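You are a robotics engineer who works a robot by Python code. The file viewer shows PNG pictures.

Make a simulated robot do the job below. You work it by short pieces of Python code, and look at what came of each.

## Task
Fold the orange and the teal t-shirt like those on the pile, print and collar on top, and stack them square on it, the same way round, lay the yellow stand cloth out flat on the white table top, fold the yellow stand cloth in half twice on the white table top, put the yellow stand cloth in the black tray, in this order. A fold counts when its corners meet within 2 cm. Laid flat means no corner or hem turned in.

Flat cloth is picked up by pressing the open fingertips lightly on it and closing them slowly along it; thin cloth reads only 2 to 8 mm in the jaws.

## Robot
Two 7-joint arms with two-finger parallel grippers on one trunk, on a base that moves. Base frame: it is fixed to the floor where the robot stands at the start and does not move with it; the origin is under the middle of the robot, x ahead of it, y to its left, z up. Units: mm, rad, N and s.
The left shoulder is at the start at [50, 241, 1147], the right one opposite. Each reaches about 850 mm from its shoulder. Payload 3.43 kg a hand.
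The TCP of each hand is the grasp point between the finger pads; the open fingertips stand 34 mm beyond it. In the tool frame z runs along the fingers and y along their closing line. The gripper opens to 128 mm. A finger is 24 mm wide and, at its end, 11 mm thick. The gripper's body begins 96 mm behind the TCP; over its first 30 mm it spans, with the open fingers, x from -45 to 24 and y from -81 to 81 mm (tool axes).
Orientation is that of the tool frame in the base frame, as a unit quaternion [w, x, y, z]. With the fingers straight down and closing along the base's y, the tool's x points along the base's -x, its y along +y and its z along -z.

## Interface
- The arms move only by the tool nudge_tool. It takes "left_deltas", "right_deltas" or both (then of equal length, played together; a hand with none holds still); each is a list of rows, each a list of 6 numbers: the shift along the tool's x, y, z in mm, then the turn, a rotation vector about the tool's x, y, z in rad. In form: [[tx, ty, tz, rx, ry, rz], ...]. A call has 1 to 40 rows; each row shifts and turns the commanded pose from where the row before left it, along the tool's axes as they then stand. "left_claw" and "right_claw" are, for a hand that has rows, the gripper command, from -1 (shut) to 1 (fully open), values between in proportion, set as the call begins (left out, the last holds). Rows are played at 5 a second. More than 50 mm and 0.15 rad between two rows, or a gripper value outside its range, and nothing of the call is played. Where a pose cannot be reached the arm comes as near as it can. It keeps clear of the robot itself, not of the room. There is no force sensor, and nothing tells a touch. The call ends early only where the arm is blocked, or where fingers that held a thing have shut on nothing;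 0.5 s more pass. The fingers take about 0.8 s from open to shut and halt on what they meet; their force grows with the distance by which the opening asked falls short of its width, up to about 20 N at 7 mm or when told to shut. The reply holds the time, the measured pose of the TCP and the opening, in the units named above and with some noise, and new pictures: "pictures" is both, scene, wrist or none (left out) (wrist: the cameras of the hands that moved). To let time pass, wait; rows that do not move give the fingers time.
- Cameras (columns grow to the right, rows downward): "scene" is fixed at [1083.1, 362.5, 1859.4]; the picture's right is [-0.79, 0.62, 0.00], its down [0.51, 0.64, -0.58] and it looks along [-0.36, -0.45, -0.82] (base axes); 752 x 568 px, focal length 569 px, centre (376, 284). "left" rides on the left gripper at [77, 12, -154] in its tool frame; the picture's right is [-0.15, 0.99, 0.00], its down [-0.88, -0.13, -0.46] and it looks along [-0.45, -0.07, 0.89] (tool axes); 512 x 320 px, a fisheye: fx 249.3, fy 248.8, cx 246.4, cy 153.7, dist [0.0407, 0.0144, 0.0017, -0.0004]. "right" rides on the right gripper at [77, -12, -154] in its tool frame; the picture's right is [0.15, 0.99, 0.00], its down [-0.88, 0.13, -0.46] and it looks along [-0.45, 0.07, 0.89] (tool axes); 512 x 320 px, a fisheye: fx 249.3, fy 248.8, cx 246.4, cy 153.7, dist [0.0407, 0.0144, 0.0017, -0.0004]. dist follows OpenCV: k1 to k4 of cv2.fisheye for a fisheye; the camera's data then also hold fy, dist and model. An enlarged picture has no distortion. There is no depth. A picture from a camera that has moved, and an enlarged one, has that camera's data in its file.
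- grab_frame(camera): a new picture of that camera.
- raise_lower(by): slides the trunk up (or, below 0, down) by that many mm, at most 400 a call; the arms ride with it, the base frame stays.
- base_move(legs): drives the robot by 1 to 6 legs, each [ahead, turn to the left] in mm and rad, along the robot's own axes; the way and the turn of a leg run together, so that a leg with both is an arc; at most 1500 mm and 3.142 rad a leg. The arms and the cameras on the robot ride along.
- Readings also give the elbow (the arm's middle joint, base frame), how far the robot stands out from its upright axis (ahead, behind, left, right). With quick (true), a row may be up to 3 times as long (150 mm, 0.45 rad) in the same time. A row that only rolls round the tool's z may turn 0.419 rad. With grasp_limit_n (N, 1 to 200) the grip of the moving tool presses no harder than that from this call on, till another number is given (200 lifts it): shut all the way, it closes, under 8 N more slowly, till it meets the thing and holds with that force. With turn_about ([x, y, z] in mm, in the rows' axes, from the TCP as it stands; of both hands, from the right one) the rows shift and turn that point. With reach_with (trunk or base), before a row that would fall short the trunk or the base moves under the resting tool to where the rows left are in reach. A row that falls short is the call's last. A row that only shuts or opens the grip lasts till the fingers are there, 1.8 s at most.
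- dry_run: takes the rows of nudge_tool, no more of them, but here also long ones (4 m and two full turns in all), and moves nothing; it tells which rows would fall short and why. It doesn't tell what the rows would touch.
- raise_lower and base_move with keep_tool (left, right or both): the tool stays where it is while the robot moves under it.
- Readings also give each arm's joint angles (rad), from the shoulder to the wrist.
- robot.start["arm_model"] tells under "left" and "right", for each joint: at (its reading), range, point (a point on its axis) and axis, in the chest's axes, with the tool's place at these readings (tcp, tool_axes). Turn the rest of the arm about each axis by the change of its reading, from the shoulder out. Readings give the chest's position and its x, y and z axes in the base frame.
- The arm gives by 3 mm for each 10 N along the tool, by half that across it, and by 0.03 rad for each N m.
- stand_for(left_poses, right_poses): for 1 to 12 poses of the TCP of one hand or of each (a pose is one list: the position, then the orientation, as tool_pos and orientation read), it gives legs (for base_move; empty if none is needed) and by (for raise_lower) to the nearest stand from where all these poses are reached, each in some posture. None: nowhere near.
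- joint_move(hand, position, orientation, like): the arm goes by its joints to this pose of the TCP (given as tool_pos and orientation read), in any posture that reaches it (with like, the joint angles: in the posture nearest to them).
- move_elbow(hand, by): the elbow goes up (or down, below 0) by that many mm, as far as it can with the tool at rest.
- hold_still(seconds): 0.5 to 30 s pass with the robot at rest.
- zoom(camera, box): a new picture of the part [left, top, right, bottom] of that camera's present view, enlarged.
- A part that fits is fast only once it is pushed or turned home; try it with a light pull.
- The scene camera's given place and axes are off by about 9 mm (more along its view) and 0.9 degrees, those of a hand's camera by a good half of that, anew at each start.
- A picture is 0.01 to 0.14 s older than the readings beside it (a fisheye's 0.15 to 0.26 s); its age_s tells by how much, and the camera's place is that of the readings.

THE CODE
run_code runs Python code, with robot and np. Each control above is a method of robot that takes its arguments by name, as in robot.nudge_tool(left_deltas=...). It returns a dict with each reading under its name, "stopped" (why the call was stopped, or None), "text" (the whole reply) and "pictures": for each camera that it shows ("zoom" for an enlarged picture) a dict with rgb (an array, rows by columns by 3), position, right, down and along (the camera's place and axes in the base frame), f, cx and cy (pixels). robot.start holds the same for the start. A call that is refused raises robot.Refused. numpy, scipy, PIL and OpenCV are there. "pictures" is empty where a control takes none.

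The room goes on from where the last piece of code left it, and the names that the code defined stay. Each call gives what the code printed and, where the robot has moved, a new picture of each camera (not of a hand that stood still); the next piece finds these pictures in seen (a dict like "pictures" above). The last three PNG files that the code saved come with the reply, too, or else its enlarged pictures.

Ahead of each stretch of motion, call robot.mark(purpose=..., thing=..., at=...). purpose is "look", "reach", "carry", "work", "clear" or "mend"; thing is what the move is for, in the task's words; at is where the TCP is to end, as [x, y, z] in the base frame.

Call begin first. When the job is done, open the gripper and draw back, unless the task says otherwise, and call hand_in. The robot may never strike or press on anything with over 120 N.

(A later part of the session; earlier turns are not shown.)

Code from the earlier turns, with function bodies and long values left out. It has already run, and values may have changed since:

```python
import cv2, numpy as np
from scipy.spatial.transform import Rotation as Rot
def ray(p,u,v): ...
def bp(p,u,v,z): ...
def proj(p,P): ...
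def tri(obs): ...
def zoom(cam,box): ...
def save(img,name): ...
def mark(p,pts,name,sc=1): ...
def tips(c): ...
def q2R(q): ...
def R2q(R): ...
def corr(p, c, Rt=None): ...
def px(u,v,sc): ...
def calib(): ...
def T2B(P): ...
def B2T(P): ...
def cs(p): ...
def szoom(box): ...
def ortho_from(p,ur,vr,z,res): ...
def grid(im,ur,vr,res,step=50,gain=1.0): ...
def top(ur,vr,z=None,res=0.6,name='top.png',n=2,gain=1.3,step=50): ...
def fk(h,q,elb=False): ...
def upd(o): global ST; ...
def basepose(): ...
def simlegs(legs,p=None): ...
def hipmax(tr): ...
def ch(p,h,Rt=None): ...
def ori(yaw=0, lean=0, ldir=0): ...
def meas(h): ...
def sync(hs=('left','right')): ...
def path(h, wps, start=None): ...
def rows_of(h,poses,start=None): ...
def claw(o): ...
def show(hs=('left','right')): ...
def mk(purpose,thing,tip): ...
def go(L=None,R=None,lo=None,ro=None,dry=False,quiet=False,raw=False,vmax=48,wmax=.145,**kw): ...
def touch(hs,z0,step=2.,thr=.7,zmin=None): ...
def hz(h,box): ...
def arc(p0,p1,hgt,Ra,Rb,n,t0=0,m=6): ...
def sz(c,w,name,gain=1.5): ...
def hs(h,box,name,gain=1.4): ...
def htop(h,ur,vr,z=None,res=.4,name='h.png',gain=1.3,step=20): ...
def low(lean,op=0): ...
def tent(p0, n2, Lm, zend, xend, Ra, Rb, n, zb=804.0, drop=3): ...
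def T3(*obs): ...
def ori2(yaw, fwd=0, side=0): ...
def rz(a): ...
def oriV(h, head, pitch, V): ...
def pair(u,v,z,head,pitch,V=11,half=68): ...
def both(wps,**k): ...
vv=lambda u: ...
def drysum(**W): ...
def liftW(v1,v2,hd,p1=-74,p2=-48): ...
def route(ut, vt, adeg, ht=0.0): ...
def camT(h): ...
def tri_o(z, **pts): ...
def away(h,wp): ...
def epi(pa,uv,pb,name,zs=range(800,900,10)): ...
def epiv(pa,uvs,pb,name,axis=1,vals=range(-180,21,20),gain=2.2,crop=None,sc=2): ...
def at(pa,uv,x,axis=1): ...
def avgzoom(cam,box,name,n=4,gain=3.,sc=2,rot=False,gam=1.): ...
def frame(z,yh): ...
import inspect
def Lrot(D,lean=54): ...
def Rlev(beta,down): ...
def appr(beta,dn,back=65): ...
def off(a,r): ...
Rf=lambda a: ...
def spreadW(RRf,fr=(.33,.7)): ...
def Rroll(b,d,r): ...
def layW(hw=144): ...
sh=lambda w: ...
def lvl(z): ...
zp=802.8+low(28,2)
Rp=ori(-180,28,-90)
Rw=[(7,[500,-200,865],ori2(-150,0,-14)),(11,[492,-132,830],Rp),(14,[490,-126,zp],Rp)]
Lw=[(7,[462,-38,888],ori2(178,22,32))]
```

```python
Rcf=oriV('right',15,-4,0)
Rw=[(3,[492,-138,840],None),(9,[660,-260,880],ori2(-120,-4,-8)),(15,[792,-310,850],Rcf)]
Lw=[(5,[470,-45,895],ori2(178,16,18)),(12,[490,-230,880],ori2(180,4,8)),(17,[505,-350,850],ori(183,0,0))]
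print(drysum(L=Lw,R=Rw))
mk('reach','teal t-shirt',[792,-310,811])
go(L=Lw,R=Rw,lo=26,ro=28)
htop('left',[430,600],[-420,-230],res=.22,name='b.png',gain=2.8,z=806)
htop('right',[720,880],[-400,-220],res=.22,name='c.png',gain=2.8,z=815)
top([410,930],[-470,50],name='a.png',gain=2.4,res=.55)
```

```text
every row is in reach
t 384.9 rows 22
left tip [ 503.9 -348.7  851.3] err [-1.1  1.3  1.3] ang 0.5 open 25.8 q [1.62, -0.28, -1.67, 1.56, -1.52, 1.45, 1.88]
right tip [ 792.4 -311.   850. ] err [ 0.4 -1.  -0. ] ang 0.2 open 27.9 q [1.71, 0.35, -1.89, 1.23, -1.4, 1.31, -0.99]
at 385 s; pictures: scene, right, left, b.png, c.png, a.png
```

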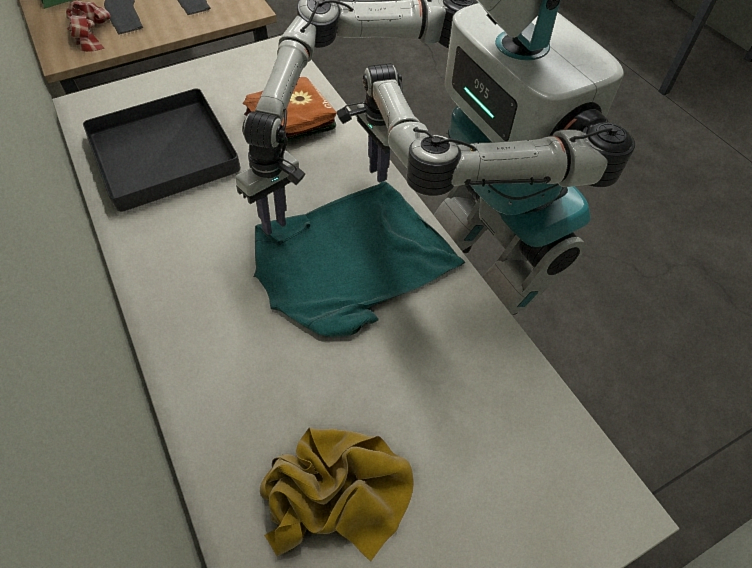

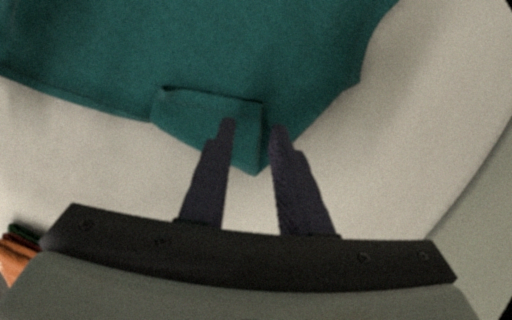

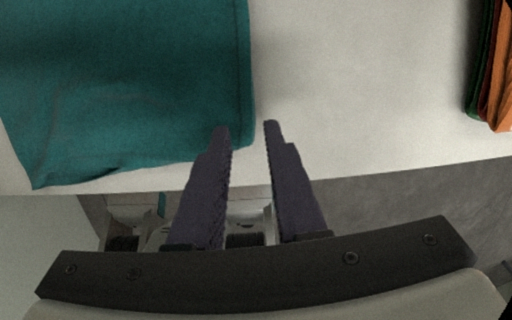

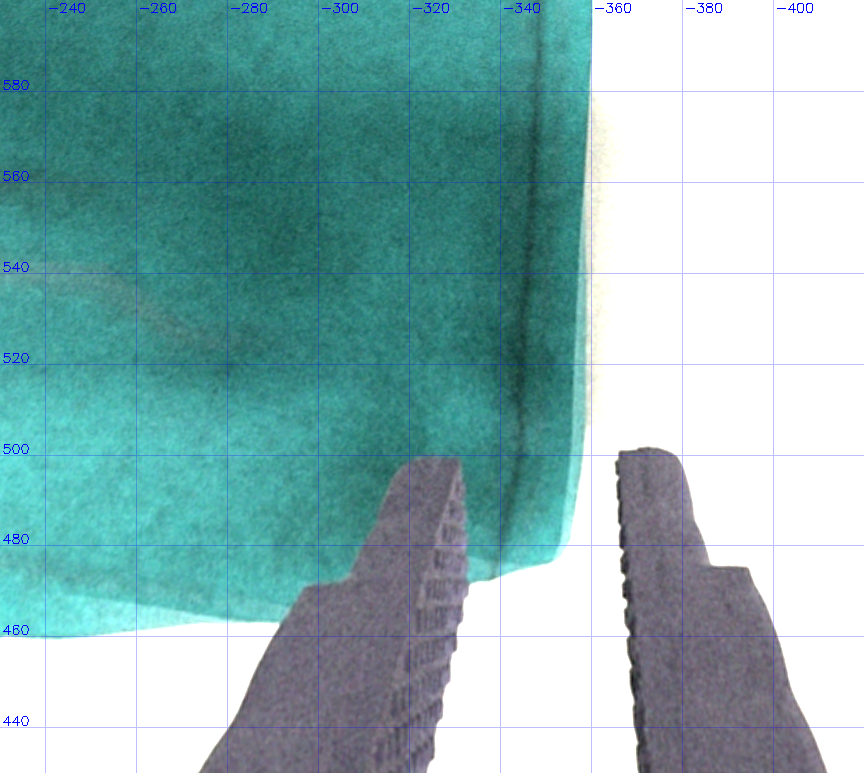

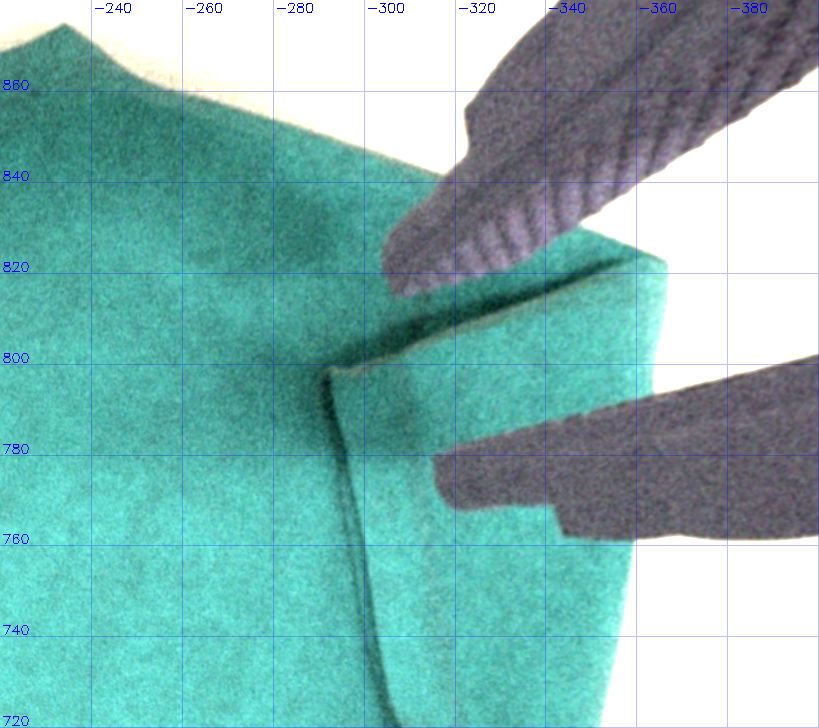

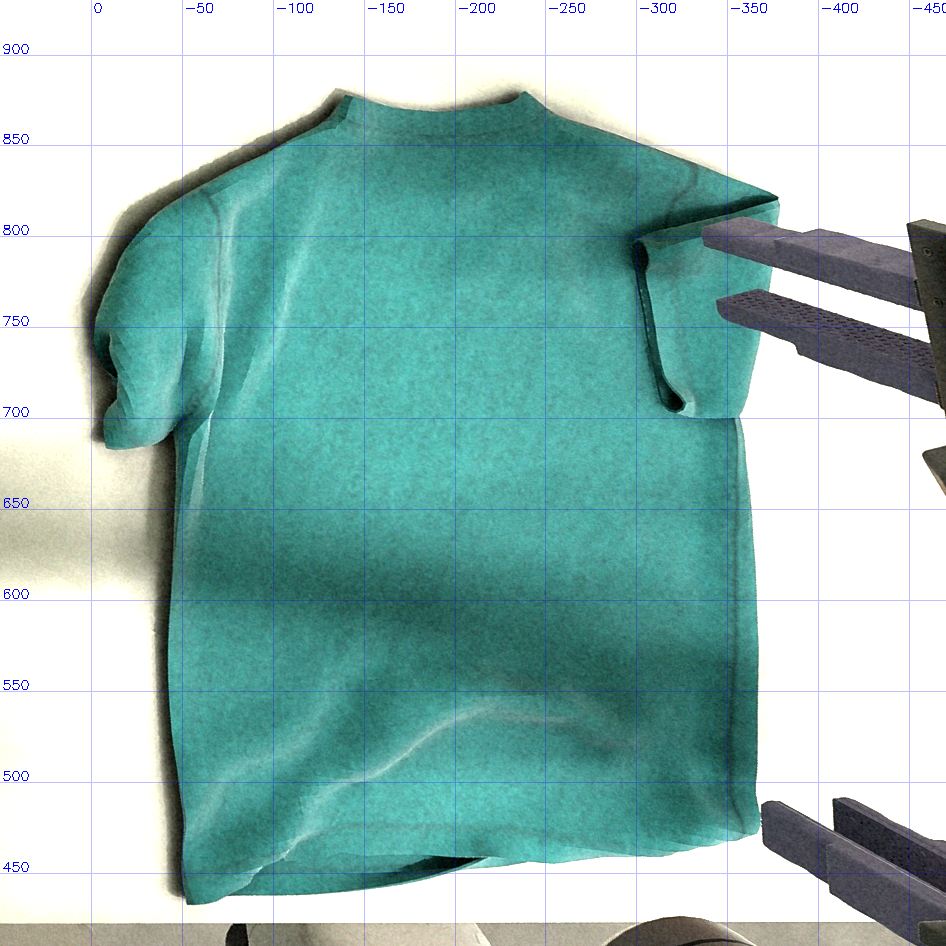

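```python
upd(robot.hold_still(seconds=.5));sync(['left','right'])
go(L=[(4,[497,-346.5,815],ori(180,0,0)),(7,[497,-346.5,803.3],None)],R=[(4,[791,-310,820],oriV('right',16,0,0)),(7,[791,-310,811],None)],grasp_limit_n=6)
C=avgzoom('right',[190,60,330,190],'a.png',gain=3.0,sc=1.5)
go(L=[(7,None,None)],R=[(7,None,None)],lo=0,ro=0,grasp_limit_n=6)
C=avgzoom('right',[190,60,330,190],'c.png',gain=3.0,sc=1.5)
B=avgzoom('left',[180,60,320,190],'b.png',gain=3.0,sc=1.5)
```

```text
t 387.0 rows 7
left tip [ 496.5 -346.4  805. ] err [-0.5  0.1  1.7] ang 0.4 open 25.8 q [1.55, -0.3, -1.77, 1.55, -1.59, 1.39, 1.84]
right tip [ 790.6 -309.3  810.8] err [-0.4  0.7 -0.2] ang 0.6 open 27.9 q [1.62, 0.29, -1.9, 1.12, -1.39, 1.31, -1.06]
t 390.2 rows 7
left tip [ 497.2 -346.6  805. ] err [ 0.2 -0.1  1.7] ang 0.4 open 3.1 q [1.54, -0.29, -1.76, 1.54, -1.58, 1.38, 1.84]
right tip [ 791.4 -309.6  811.5] err [0.4 0.4 0.5] ang 0.3 open 3.1 q [1.62, 0.29, -1.89, 1.1, -1.38, 1.32, -1.06]
at 390 s; pictures: scene, right, left, a.png, c.png, b.png
```

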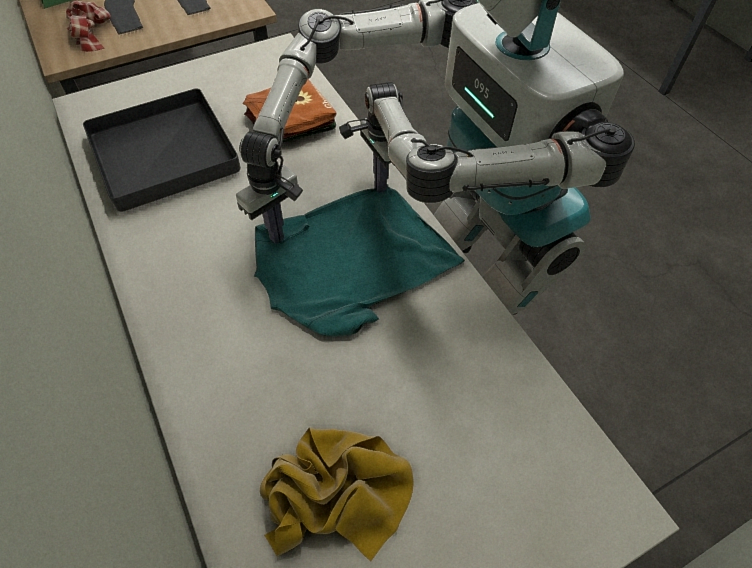

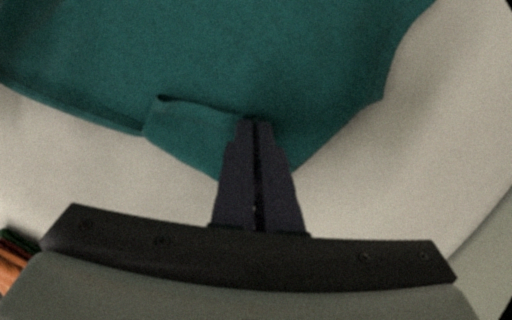

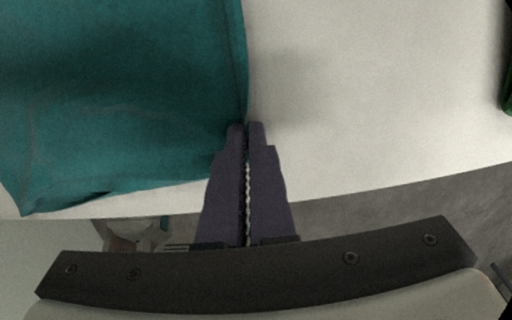

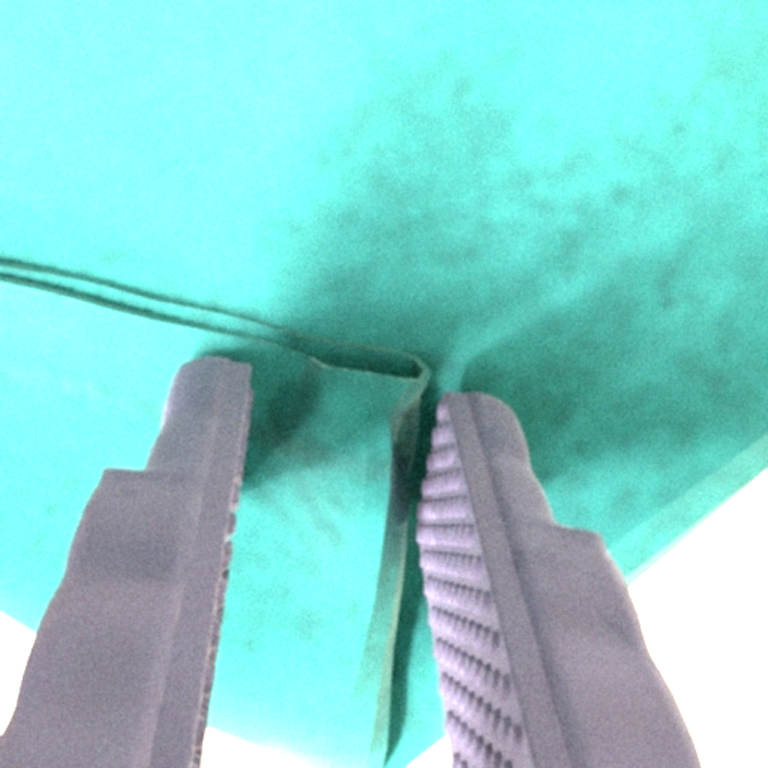

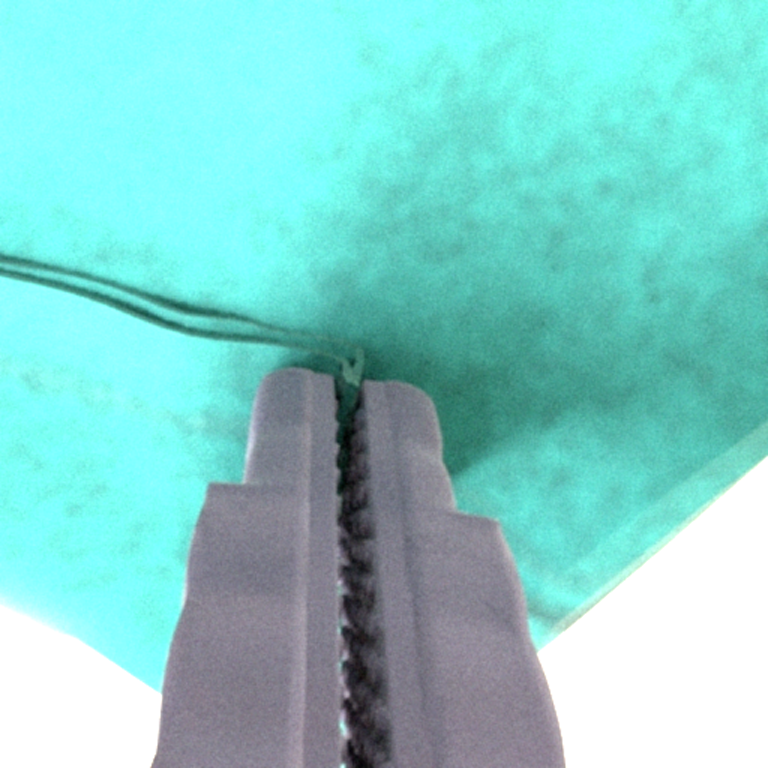

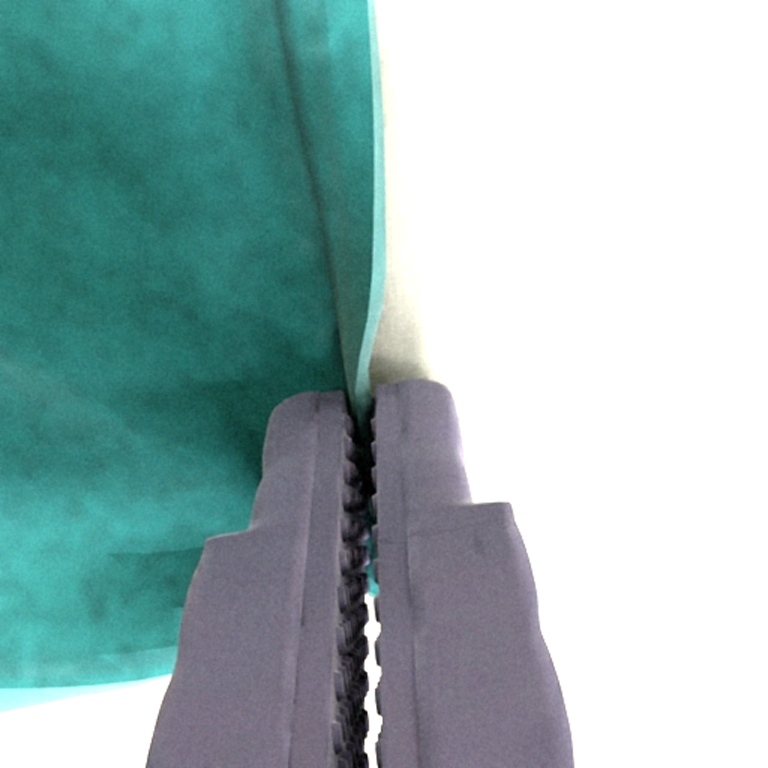

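```python
def lean(Q,a,ld):
    d=np.array([np.cos(np.radians(ld)),np.sin(np.radians(ld)),0]);return Rot.from_rotvec(np.cross([0,0,1],d)*np.radians(a)).as_matrix()@Q
Rw=[(6,[783,-318,900],lean(oriV('right',18,0,0),8,190)),(10,[778,-278,938],lean(oriV('right',26,0,0),16,175)),(15,[781,-205,882],lean(oriV('right',34,0,0),20,160)),(20,[786,-137,824],lean(oriV('right',40,0,0),20,155))]
Lw=[(6,[494,-320,834],ori(181,5,90)),(10,[493,-288,857],ori(181,12,90)),(15,[494,-262,842],ori(182,22,90)),(20,[496,-236,821],ori(182,30,90))]
print(drysum(L=Lw,R=Rw))
mk('work','teal t-shirt',[786,-137,824])
go(L=Lw[:2],R=Rw[:2],grasp_limit_n=15)
A=sz([700,-250,850],260,'a.png',2.8)
```

```text
every row is in reach
t 392.7 rows 10
left tip [ 493.1 -288.5  857.3] err [ 0.1 -0.5  0.3] ang 0.2 open 2.4 q [1.6, 0.07, -1.67, 2.0, -1.66, 1.28, 1.96]
right tip [ 777.7 -277.7  937.7] err [-0.3  0.3 -0.3] ang 0.1 open 2.7 q [1.91, 0.37, -1.87, 1.53, -1.51, 1.32, -0.88]
at 393 s; pictures: scene, right, left, a.png
```

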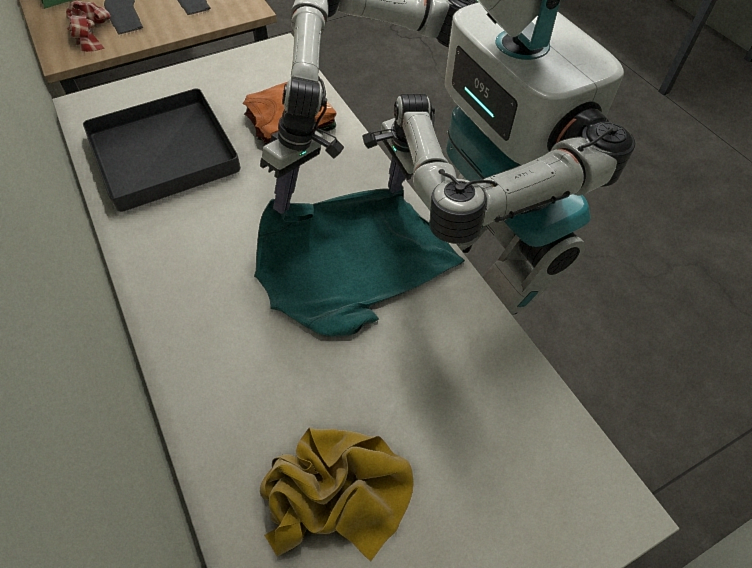

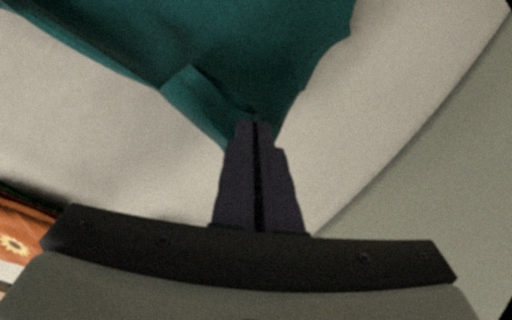

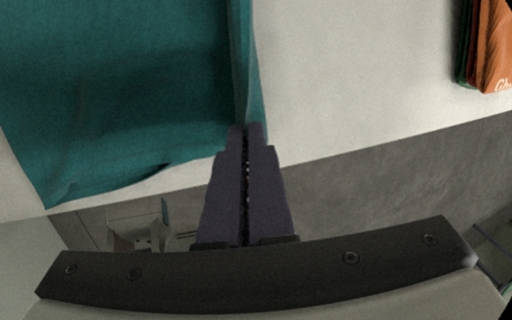

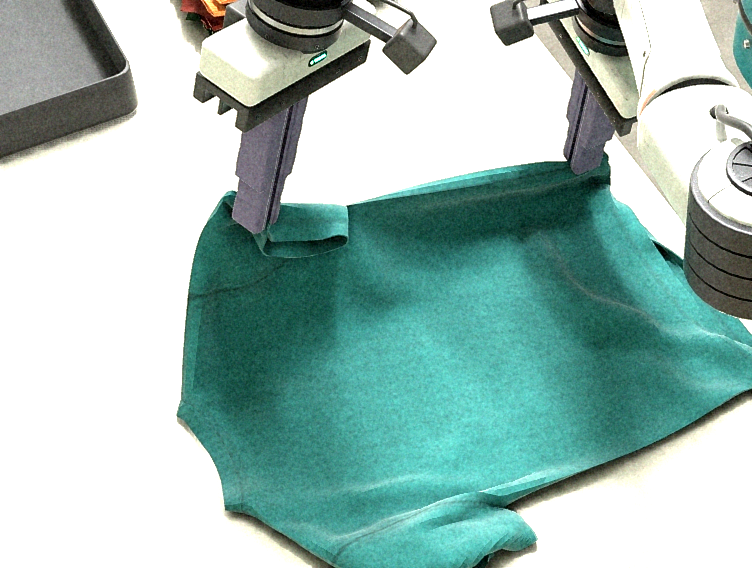

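```python
go(L=[(5,Lw[2][1],Lw[2][2])],R=[(2,[780,-245,925],None),(5,[781,-205,890],Rw[2][2])])
A=sz([700,-250,850],260,'a.png',2.8)
C=avgzoom('right',[100,20,400,250],'c.png',gain=3.0,sc=1.8)
```

```text
t 394.5 rows 5
left tip [ 493.5 -262.2  842.1] err [-0.5 -0.2  0.1] ang 0.3 open 2.4 q [1.51, 0.32, -1.71, 2.19, -1.83, 1.11, 1.95]
right tip [ 780.2 -204.4  889.8] err [-0.8  0.6 -0.2] ang 0.4 open 2.7 q [1.82, 0.08, -1.92, 1.38, -1.61, 1.31, -0.87]
at 395 s; pictures: scene, right, left, a.png, c.png
```

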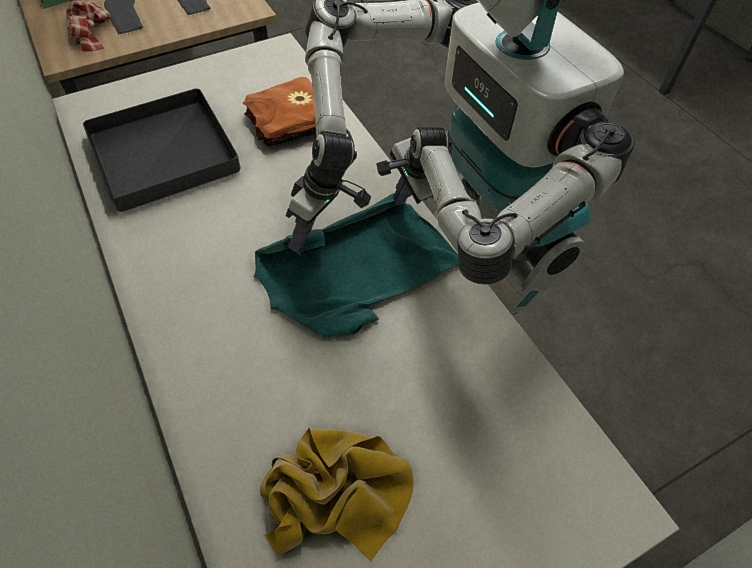

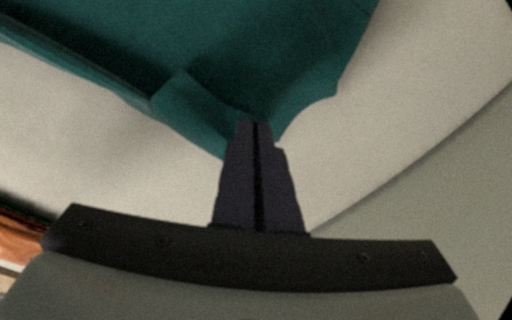

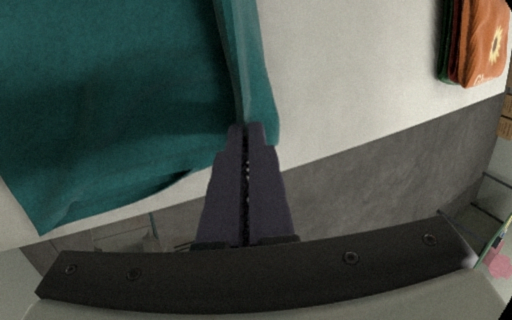

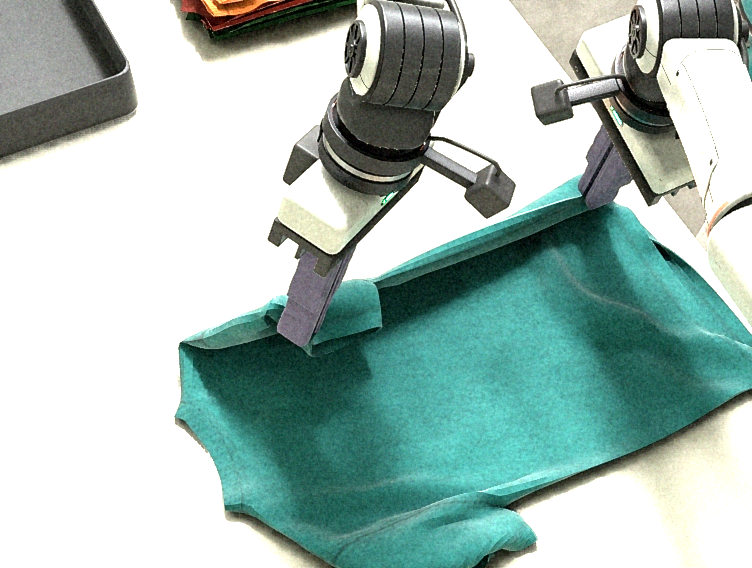

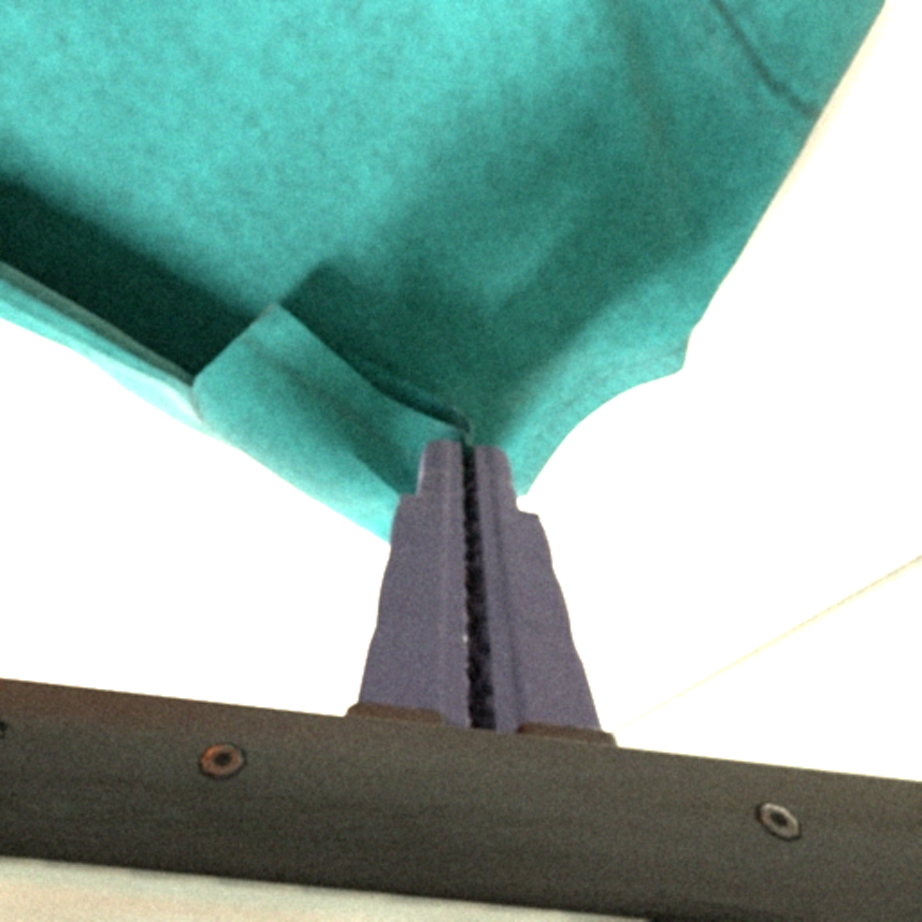

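```python
go(L=[(6,Lw[3][1],Lw[3][2])],R=[(6,[784,-143,826],Rw[3][2])])
top([410,930],[-400,50],name='a.png',gain=2.4,res=.5,z=812)
htop('left',[430,680],[-340,-140],res=.25,name='b.png',gain=2.8,z=812)
htop('right',[640,900],[-320,-60],res=.27,name='c.png',gain=2.8,z=815)
```

```text
t 396.4 rows 6
left tip [ 495.7 -235.9  821.8] err [-0.3  0.1  0.8] ang 0.2 open 2.4 q [1.43, 0.54, -1.78, 2.29, -1.98, 0.94, 1.87]
right tip [ 783.3 -143.2  825.9] err [-0.7 -0.2 -0.1] ang 0.3 open 2.7 q [1.67, -0.17, -1.97, 1.07, -1.64, 1.29, -0.99]
at 397 s; pictures: scene, right, left, a.png, b.png, c.png
```

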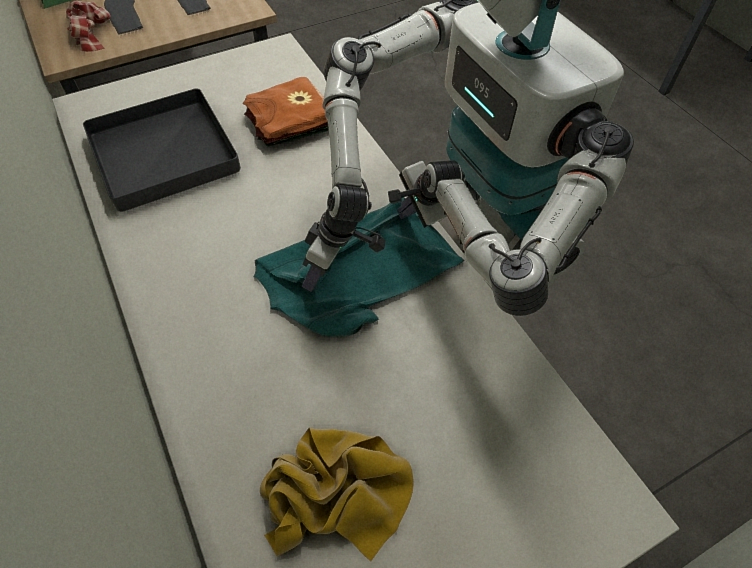

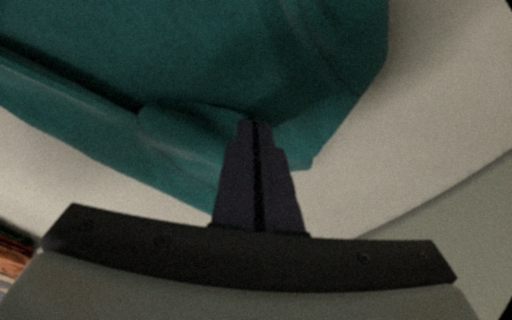

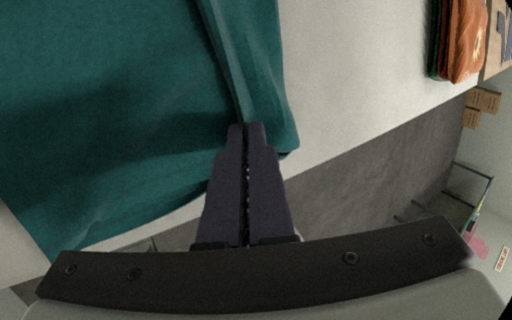

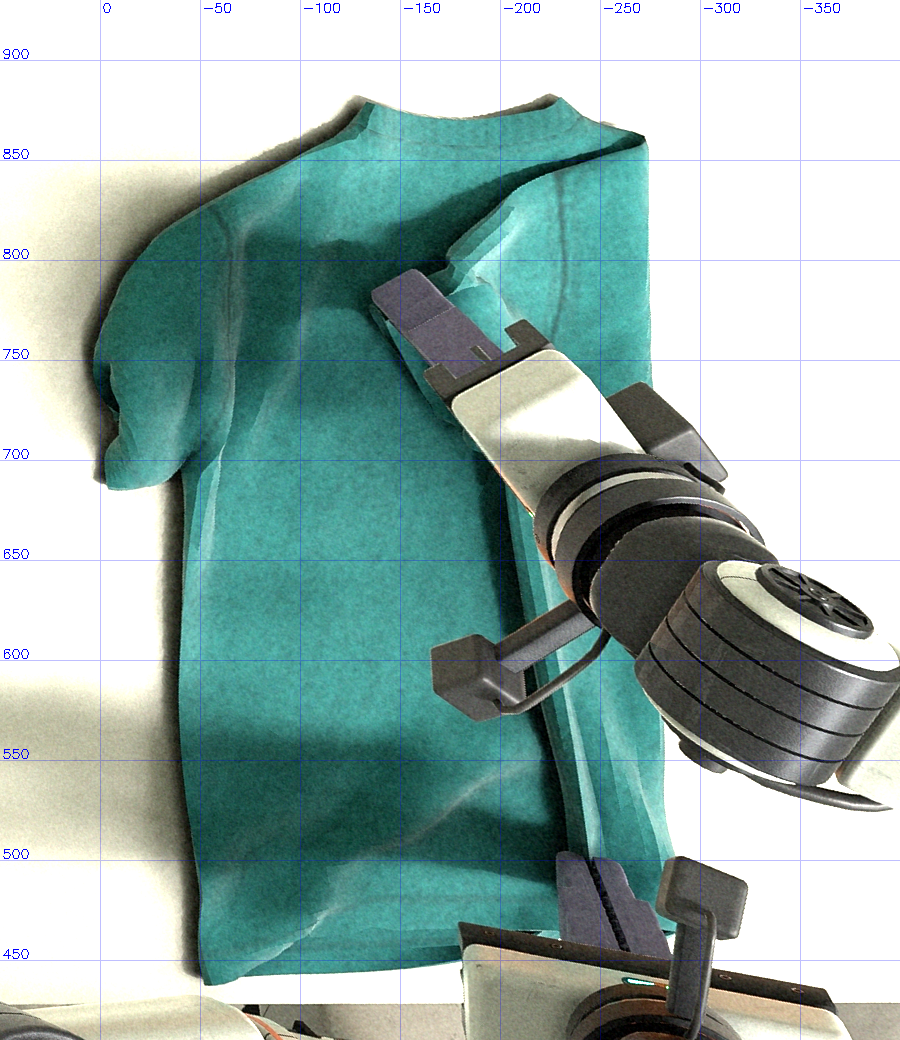

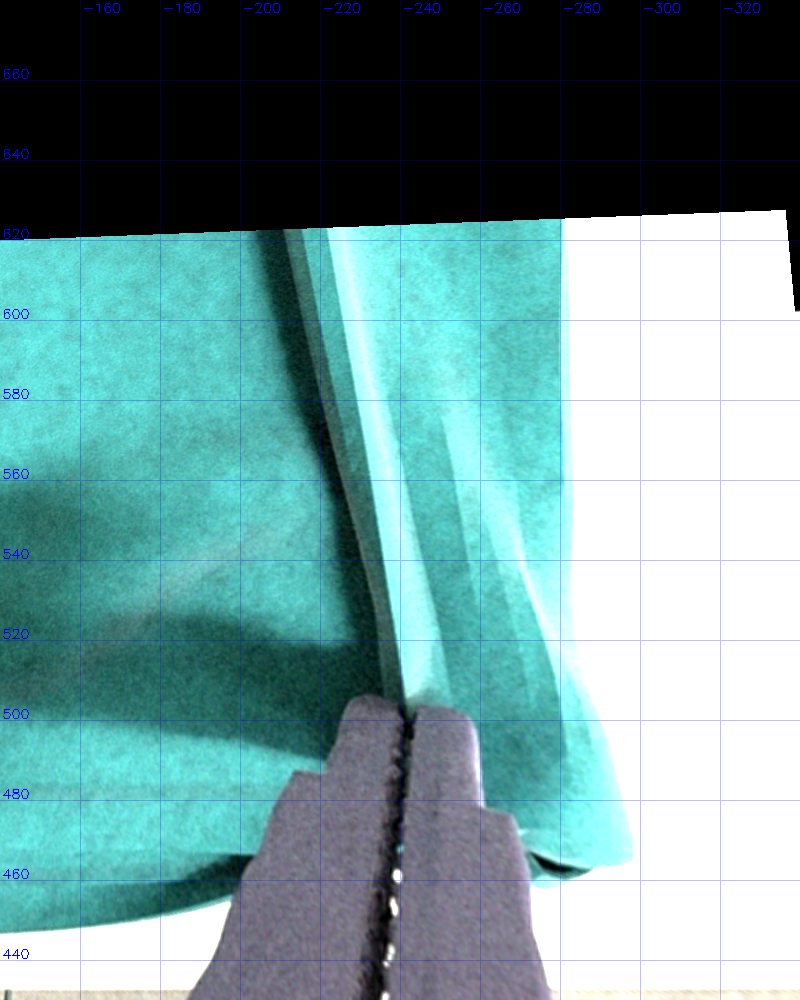

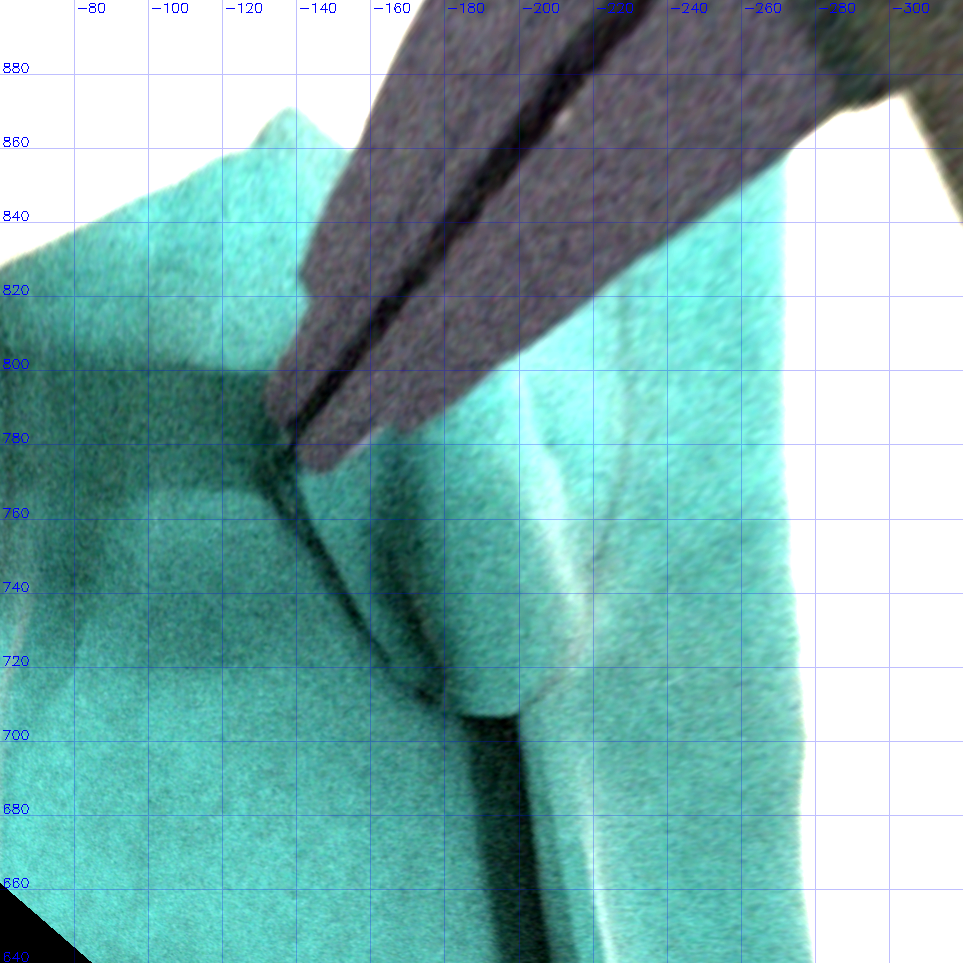

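```python
go(L=[(3,[495,-226,819],ori(182,33,90))],R=[(3,[784,-139,821],None)],quiet=True)
mk('clear','teal t-shirt',[500,-170,880])
go(L=[(3,None,None)],R=[(3,None,None)],lo=18,ro=20,quiet=True)
go(L=[(5,[495,-198,862],ori(182,28,90))],R=[(5,[768,-132,868],None)])
top([410,930],[-400,50],name='a.png',gain=2.4,res=.5,z=812)
```

```text
t 404.6 rows 5
left tip [ 494.8 -198.2  862.2] err [-0.2 -0.2  0.2] ang 0.4 open 18.4 q [1.53, 0.66, -1.71, 2.39, -1.8, 1.0, 1.8]
right tip [ 767.8 -132.3  867.8] err [-0.2 -0.3 -0.2] ang 0.3 open 19.7 q [1.75, -0.17, -1.91, 1.13, -1.6, 1.36, -0.96]
at 405 s; pictures: scene, right, left, a.png
```

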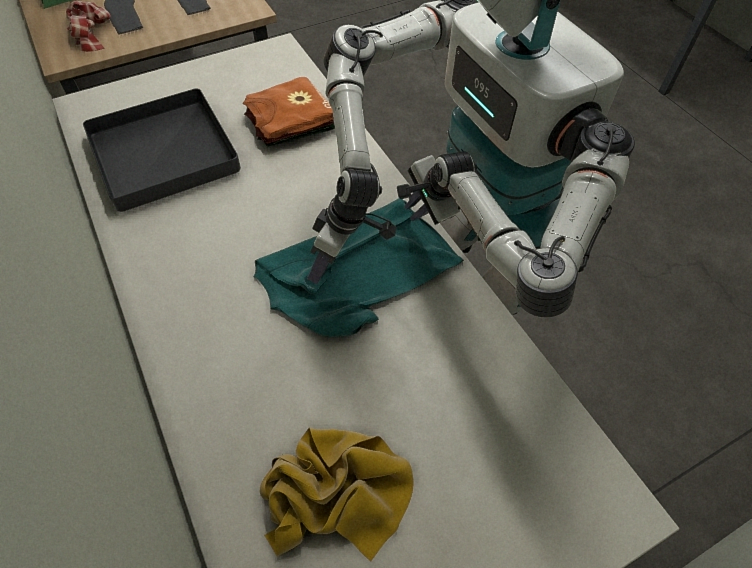

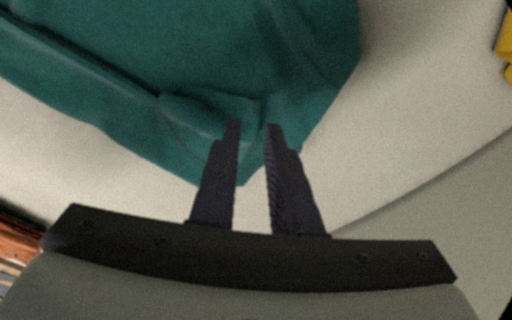

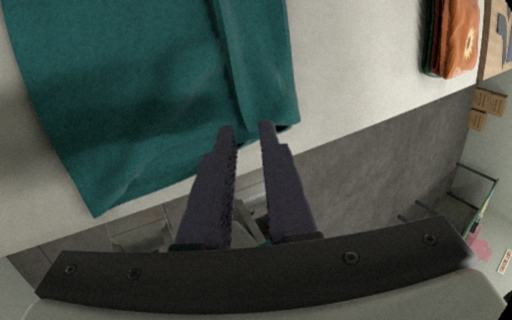

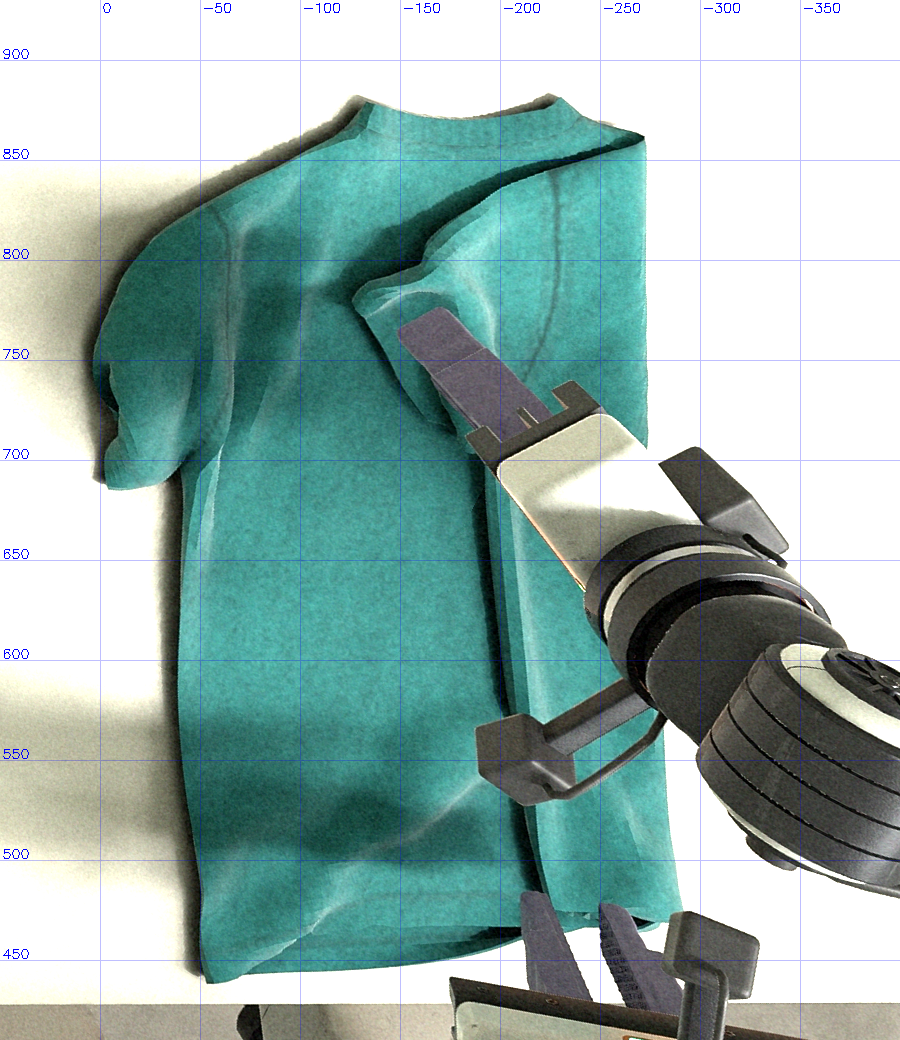

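```python
Lw=[(6,[520,-40,885],ori(180,18,90)),(12,[660,10,880],ori(174,10,120)),(17,[763,-10,848],ori(168,0,0))]
Rw=[(5,[680,-215,890],lean(oriV('right',0,0,0),12,200)),(12,[520,-190,885],ori(-150,8,-90)),(19,[461,-60,848],ori(-180,0,0))]
print(drysum(L=Lw,R=Rw))
mk('reach','teal t-shirt',[763,-10,811])
go(L=Lw,R=Rw,lo=24,ro=26)
htop('left',[670,850],[-120,50],res=.2,name='b.png',gain=2.8,z=815)
htop('right',[410,570],[-160,20],res=.2,name='c.png',gain=2.8,z=808)
top([410,930],[-400,50],name='a.png',gain=2.4,res=.5,z=812)
```

```text
every row is in reach
t 409.2 rows 21
left tip [762.5 -10.6 848.6] err [-0.5 -0.6  0.6] ang 0.3 open 24.1 q [1.63, 0.54, -1.75, 1.36, -1.49, 1.44, 0.6]
right tip [460.6 -60.5 847.5] err [-0.4 -0.5 -0.5] ang 0.3 open 25.8 q [1.85, -0.28, -1.82, 1.76, -1.35, 1.21, 1.96]
at 409 s; pictures: scene, right, left, b.png, c.png, a.png
```

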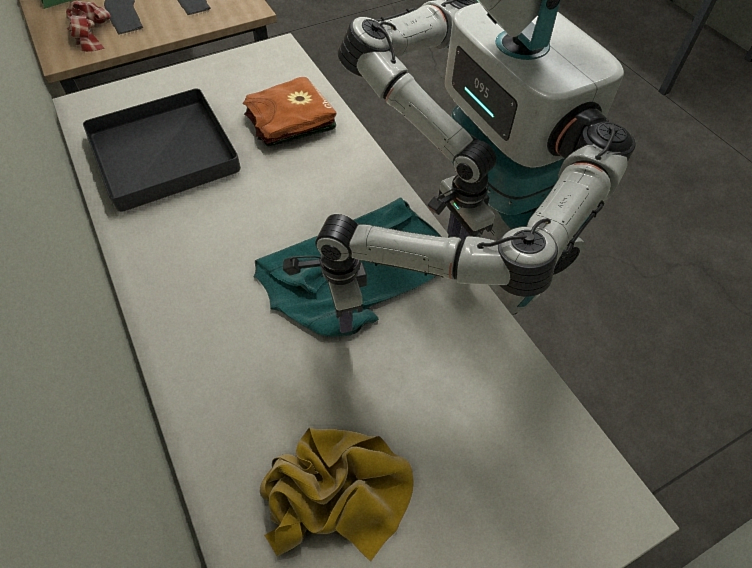

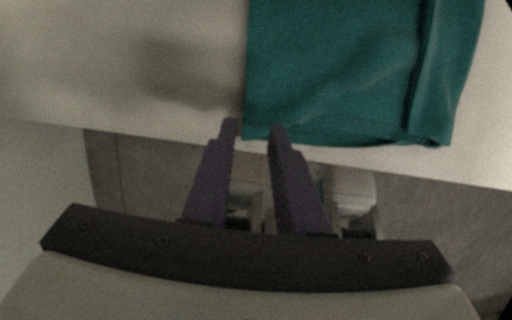

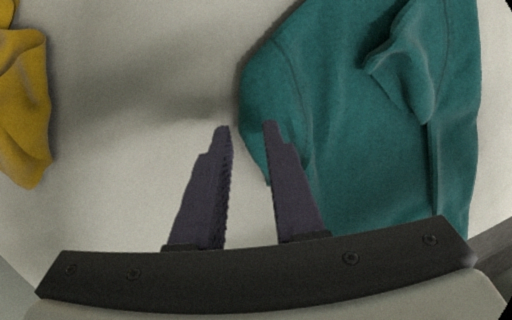

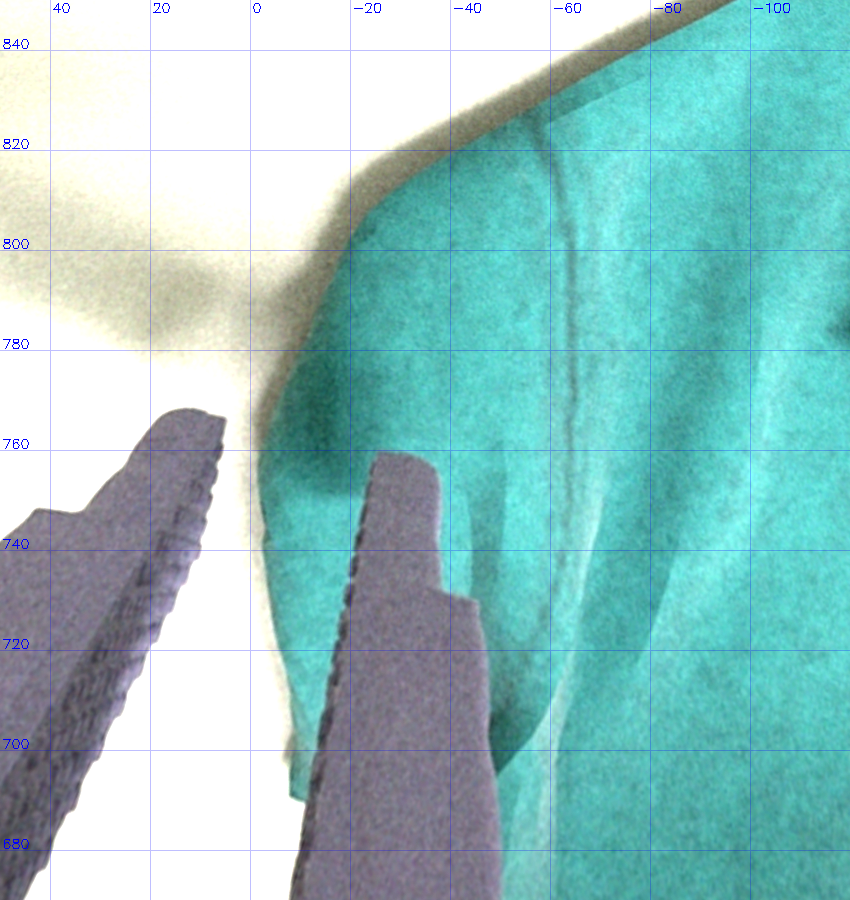

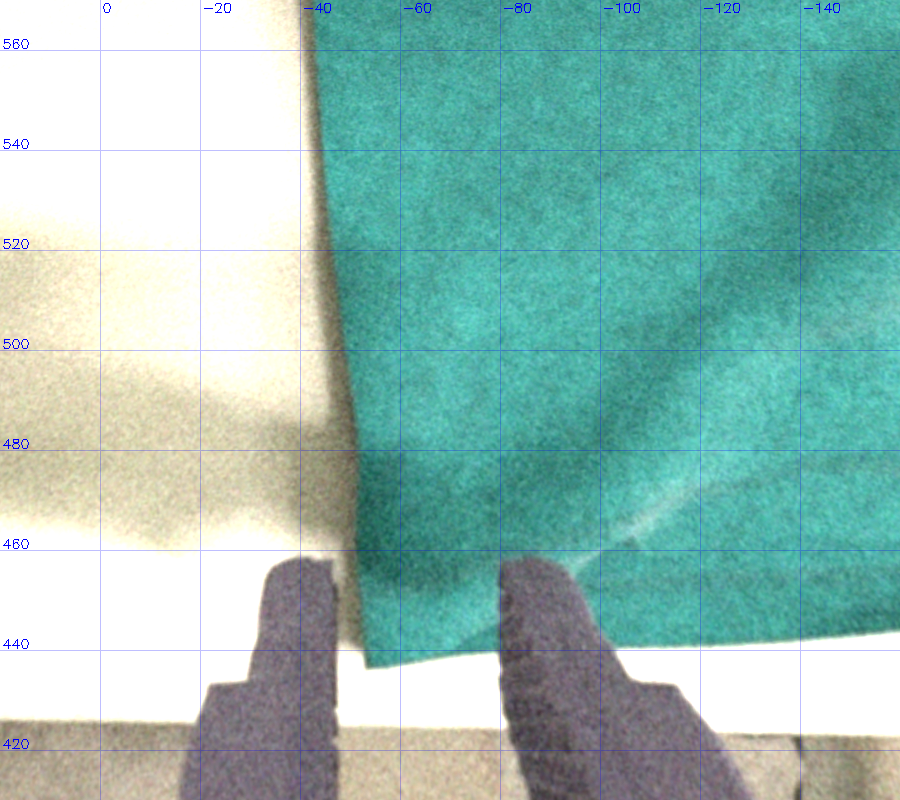

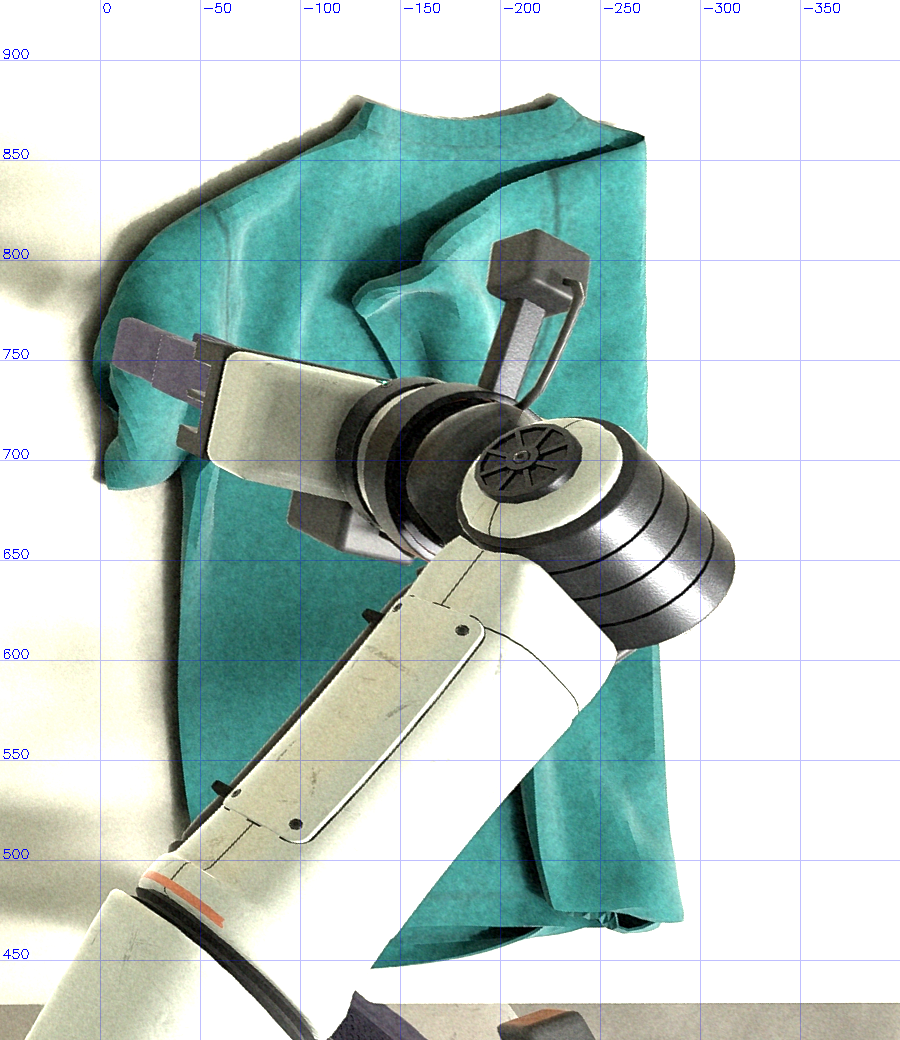

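```python
go(L=[(4,[763,-10,822],ori(165,0,0)),(7,[762,-11.5,806.5],None)],R=[(4,[460,-62,816],None),(7,[460,-62.5,803.3],None)],grasp_limit_n=6)
B=avgzoom('left',[180,60,320,190],'a.png',gain=3.0,sc=1.5)
go(L=[(7,None,None)],R=[(7,None,None)],lo=0,ro=0,grasp_limit_n=6)
C=avgzoom('right',[190,60,330,190],'c.png',gain=3.0,sc=1.5)
B=avgzoom('left',[180,60,320,190],'b.png',gain=3.0,sc=1.5)
```

```text
t 410.9 rows 7
left tip [761.6 -11.9 807.3] err [-0.4 -0.4  0.8] ang 0.3 open 24.1 q [1.57, 0.52, -1.8, 1.34, -1.51, 1.36, 0.56]
right tip [459.6 -62.6 804. ] err [-0.4 -0.1  0.7] ang 0.3 open 25.8 q [1.73, -0.29, -1.89, 1.75, -1.47, 1.19, 1.99]
t 414.1 rows 7
left tip [761.5 -11.9 806.9] err [-0.5 -0.4  0.4] ang 0.3 open 3.1 q [1.57, 0.52, -1.8, 1.34, -1.51, 1.36, 0.55]
right tip [459.8 -62.4 804.1] err [-0.2  0.1  0.8] ang 0.3 open 2.7 q [1.74, -0.29, -1.89, 1.75, -1.48, 1.18, 2.0]
at 414 s; pictures: scene, right, left, a.png, c.png, b.png
```

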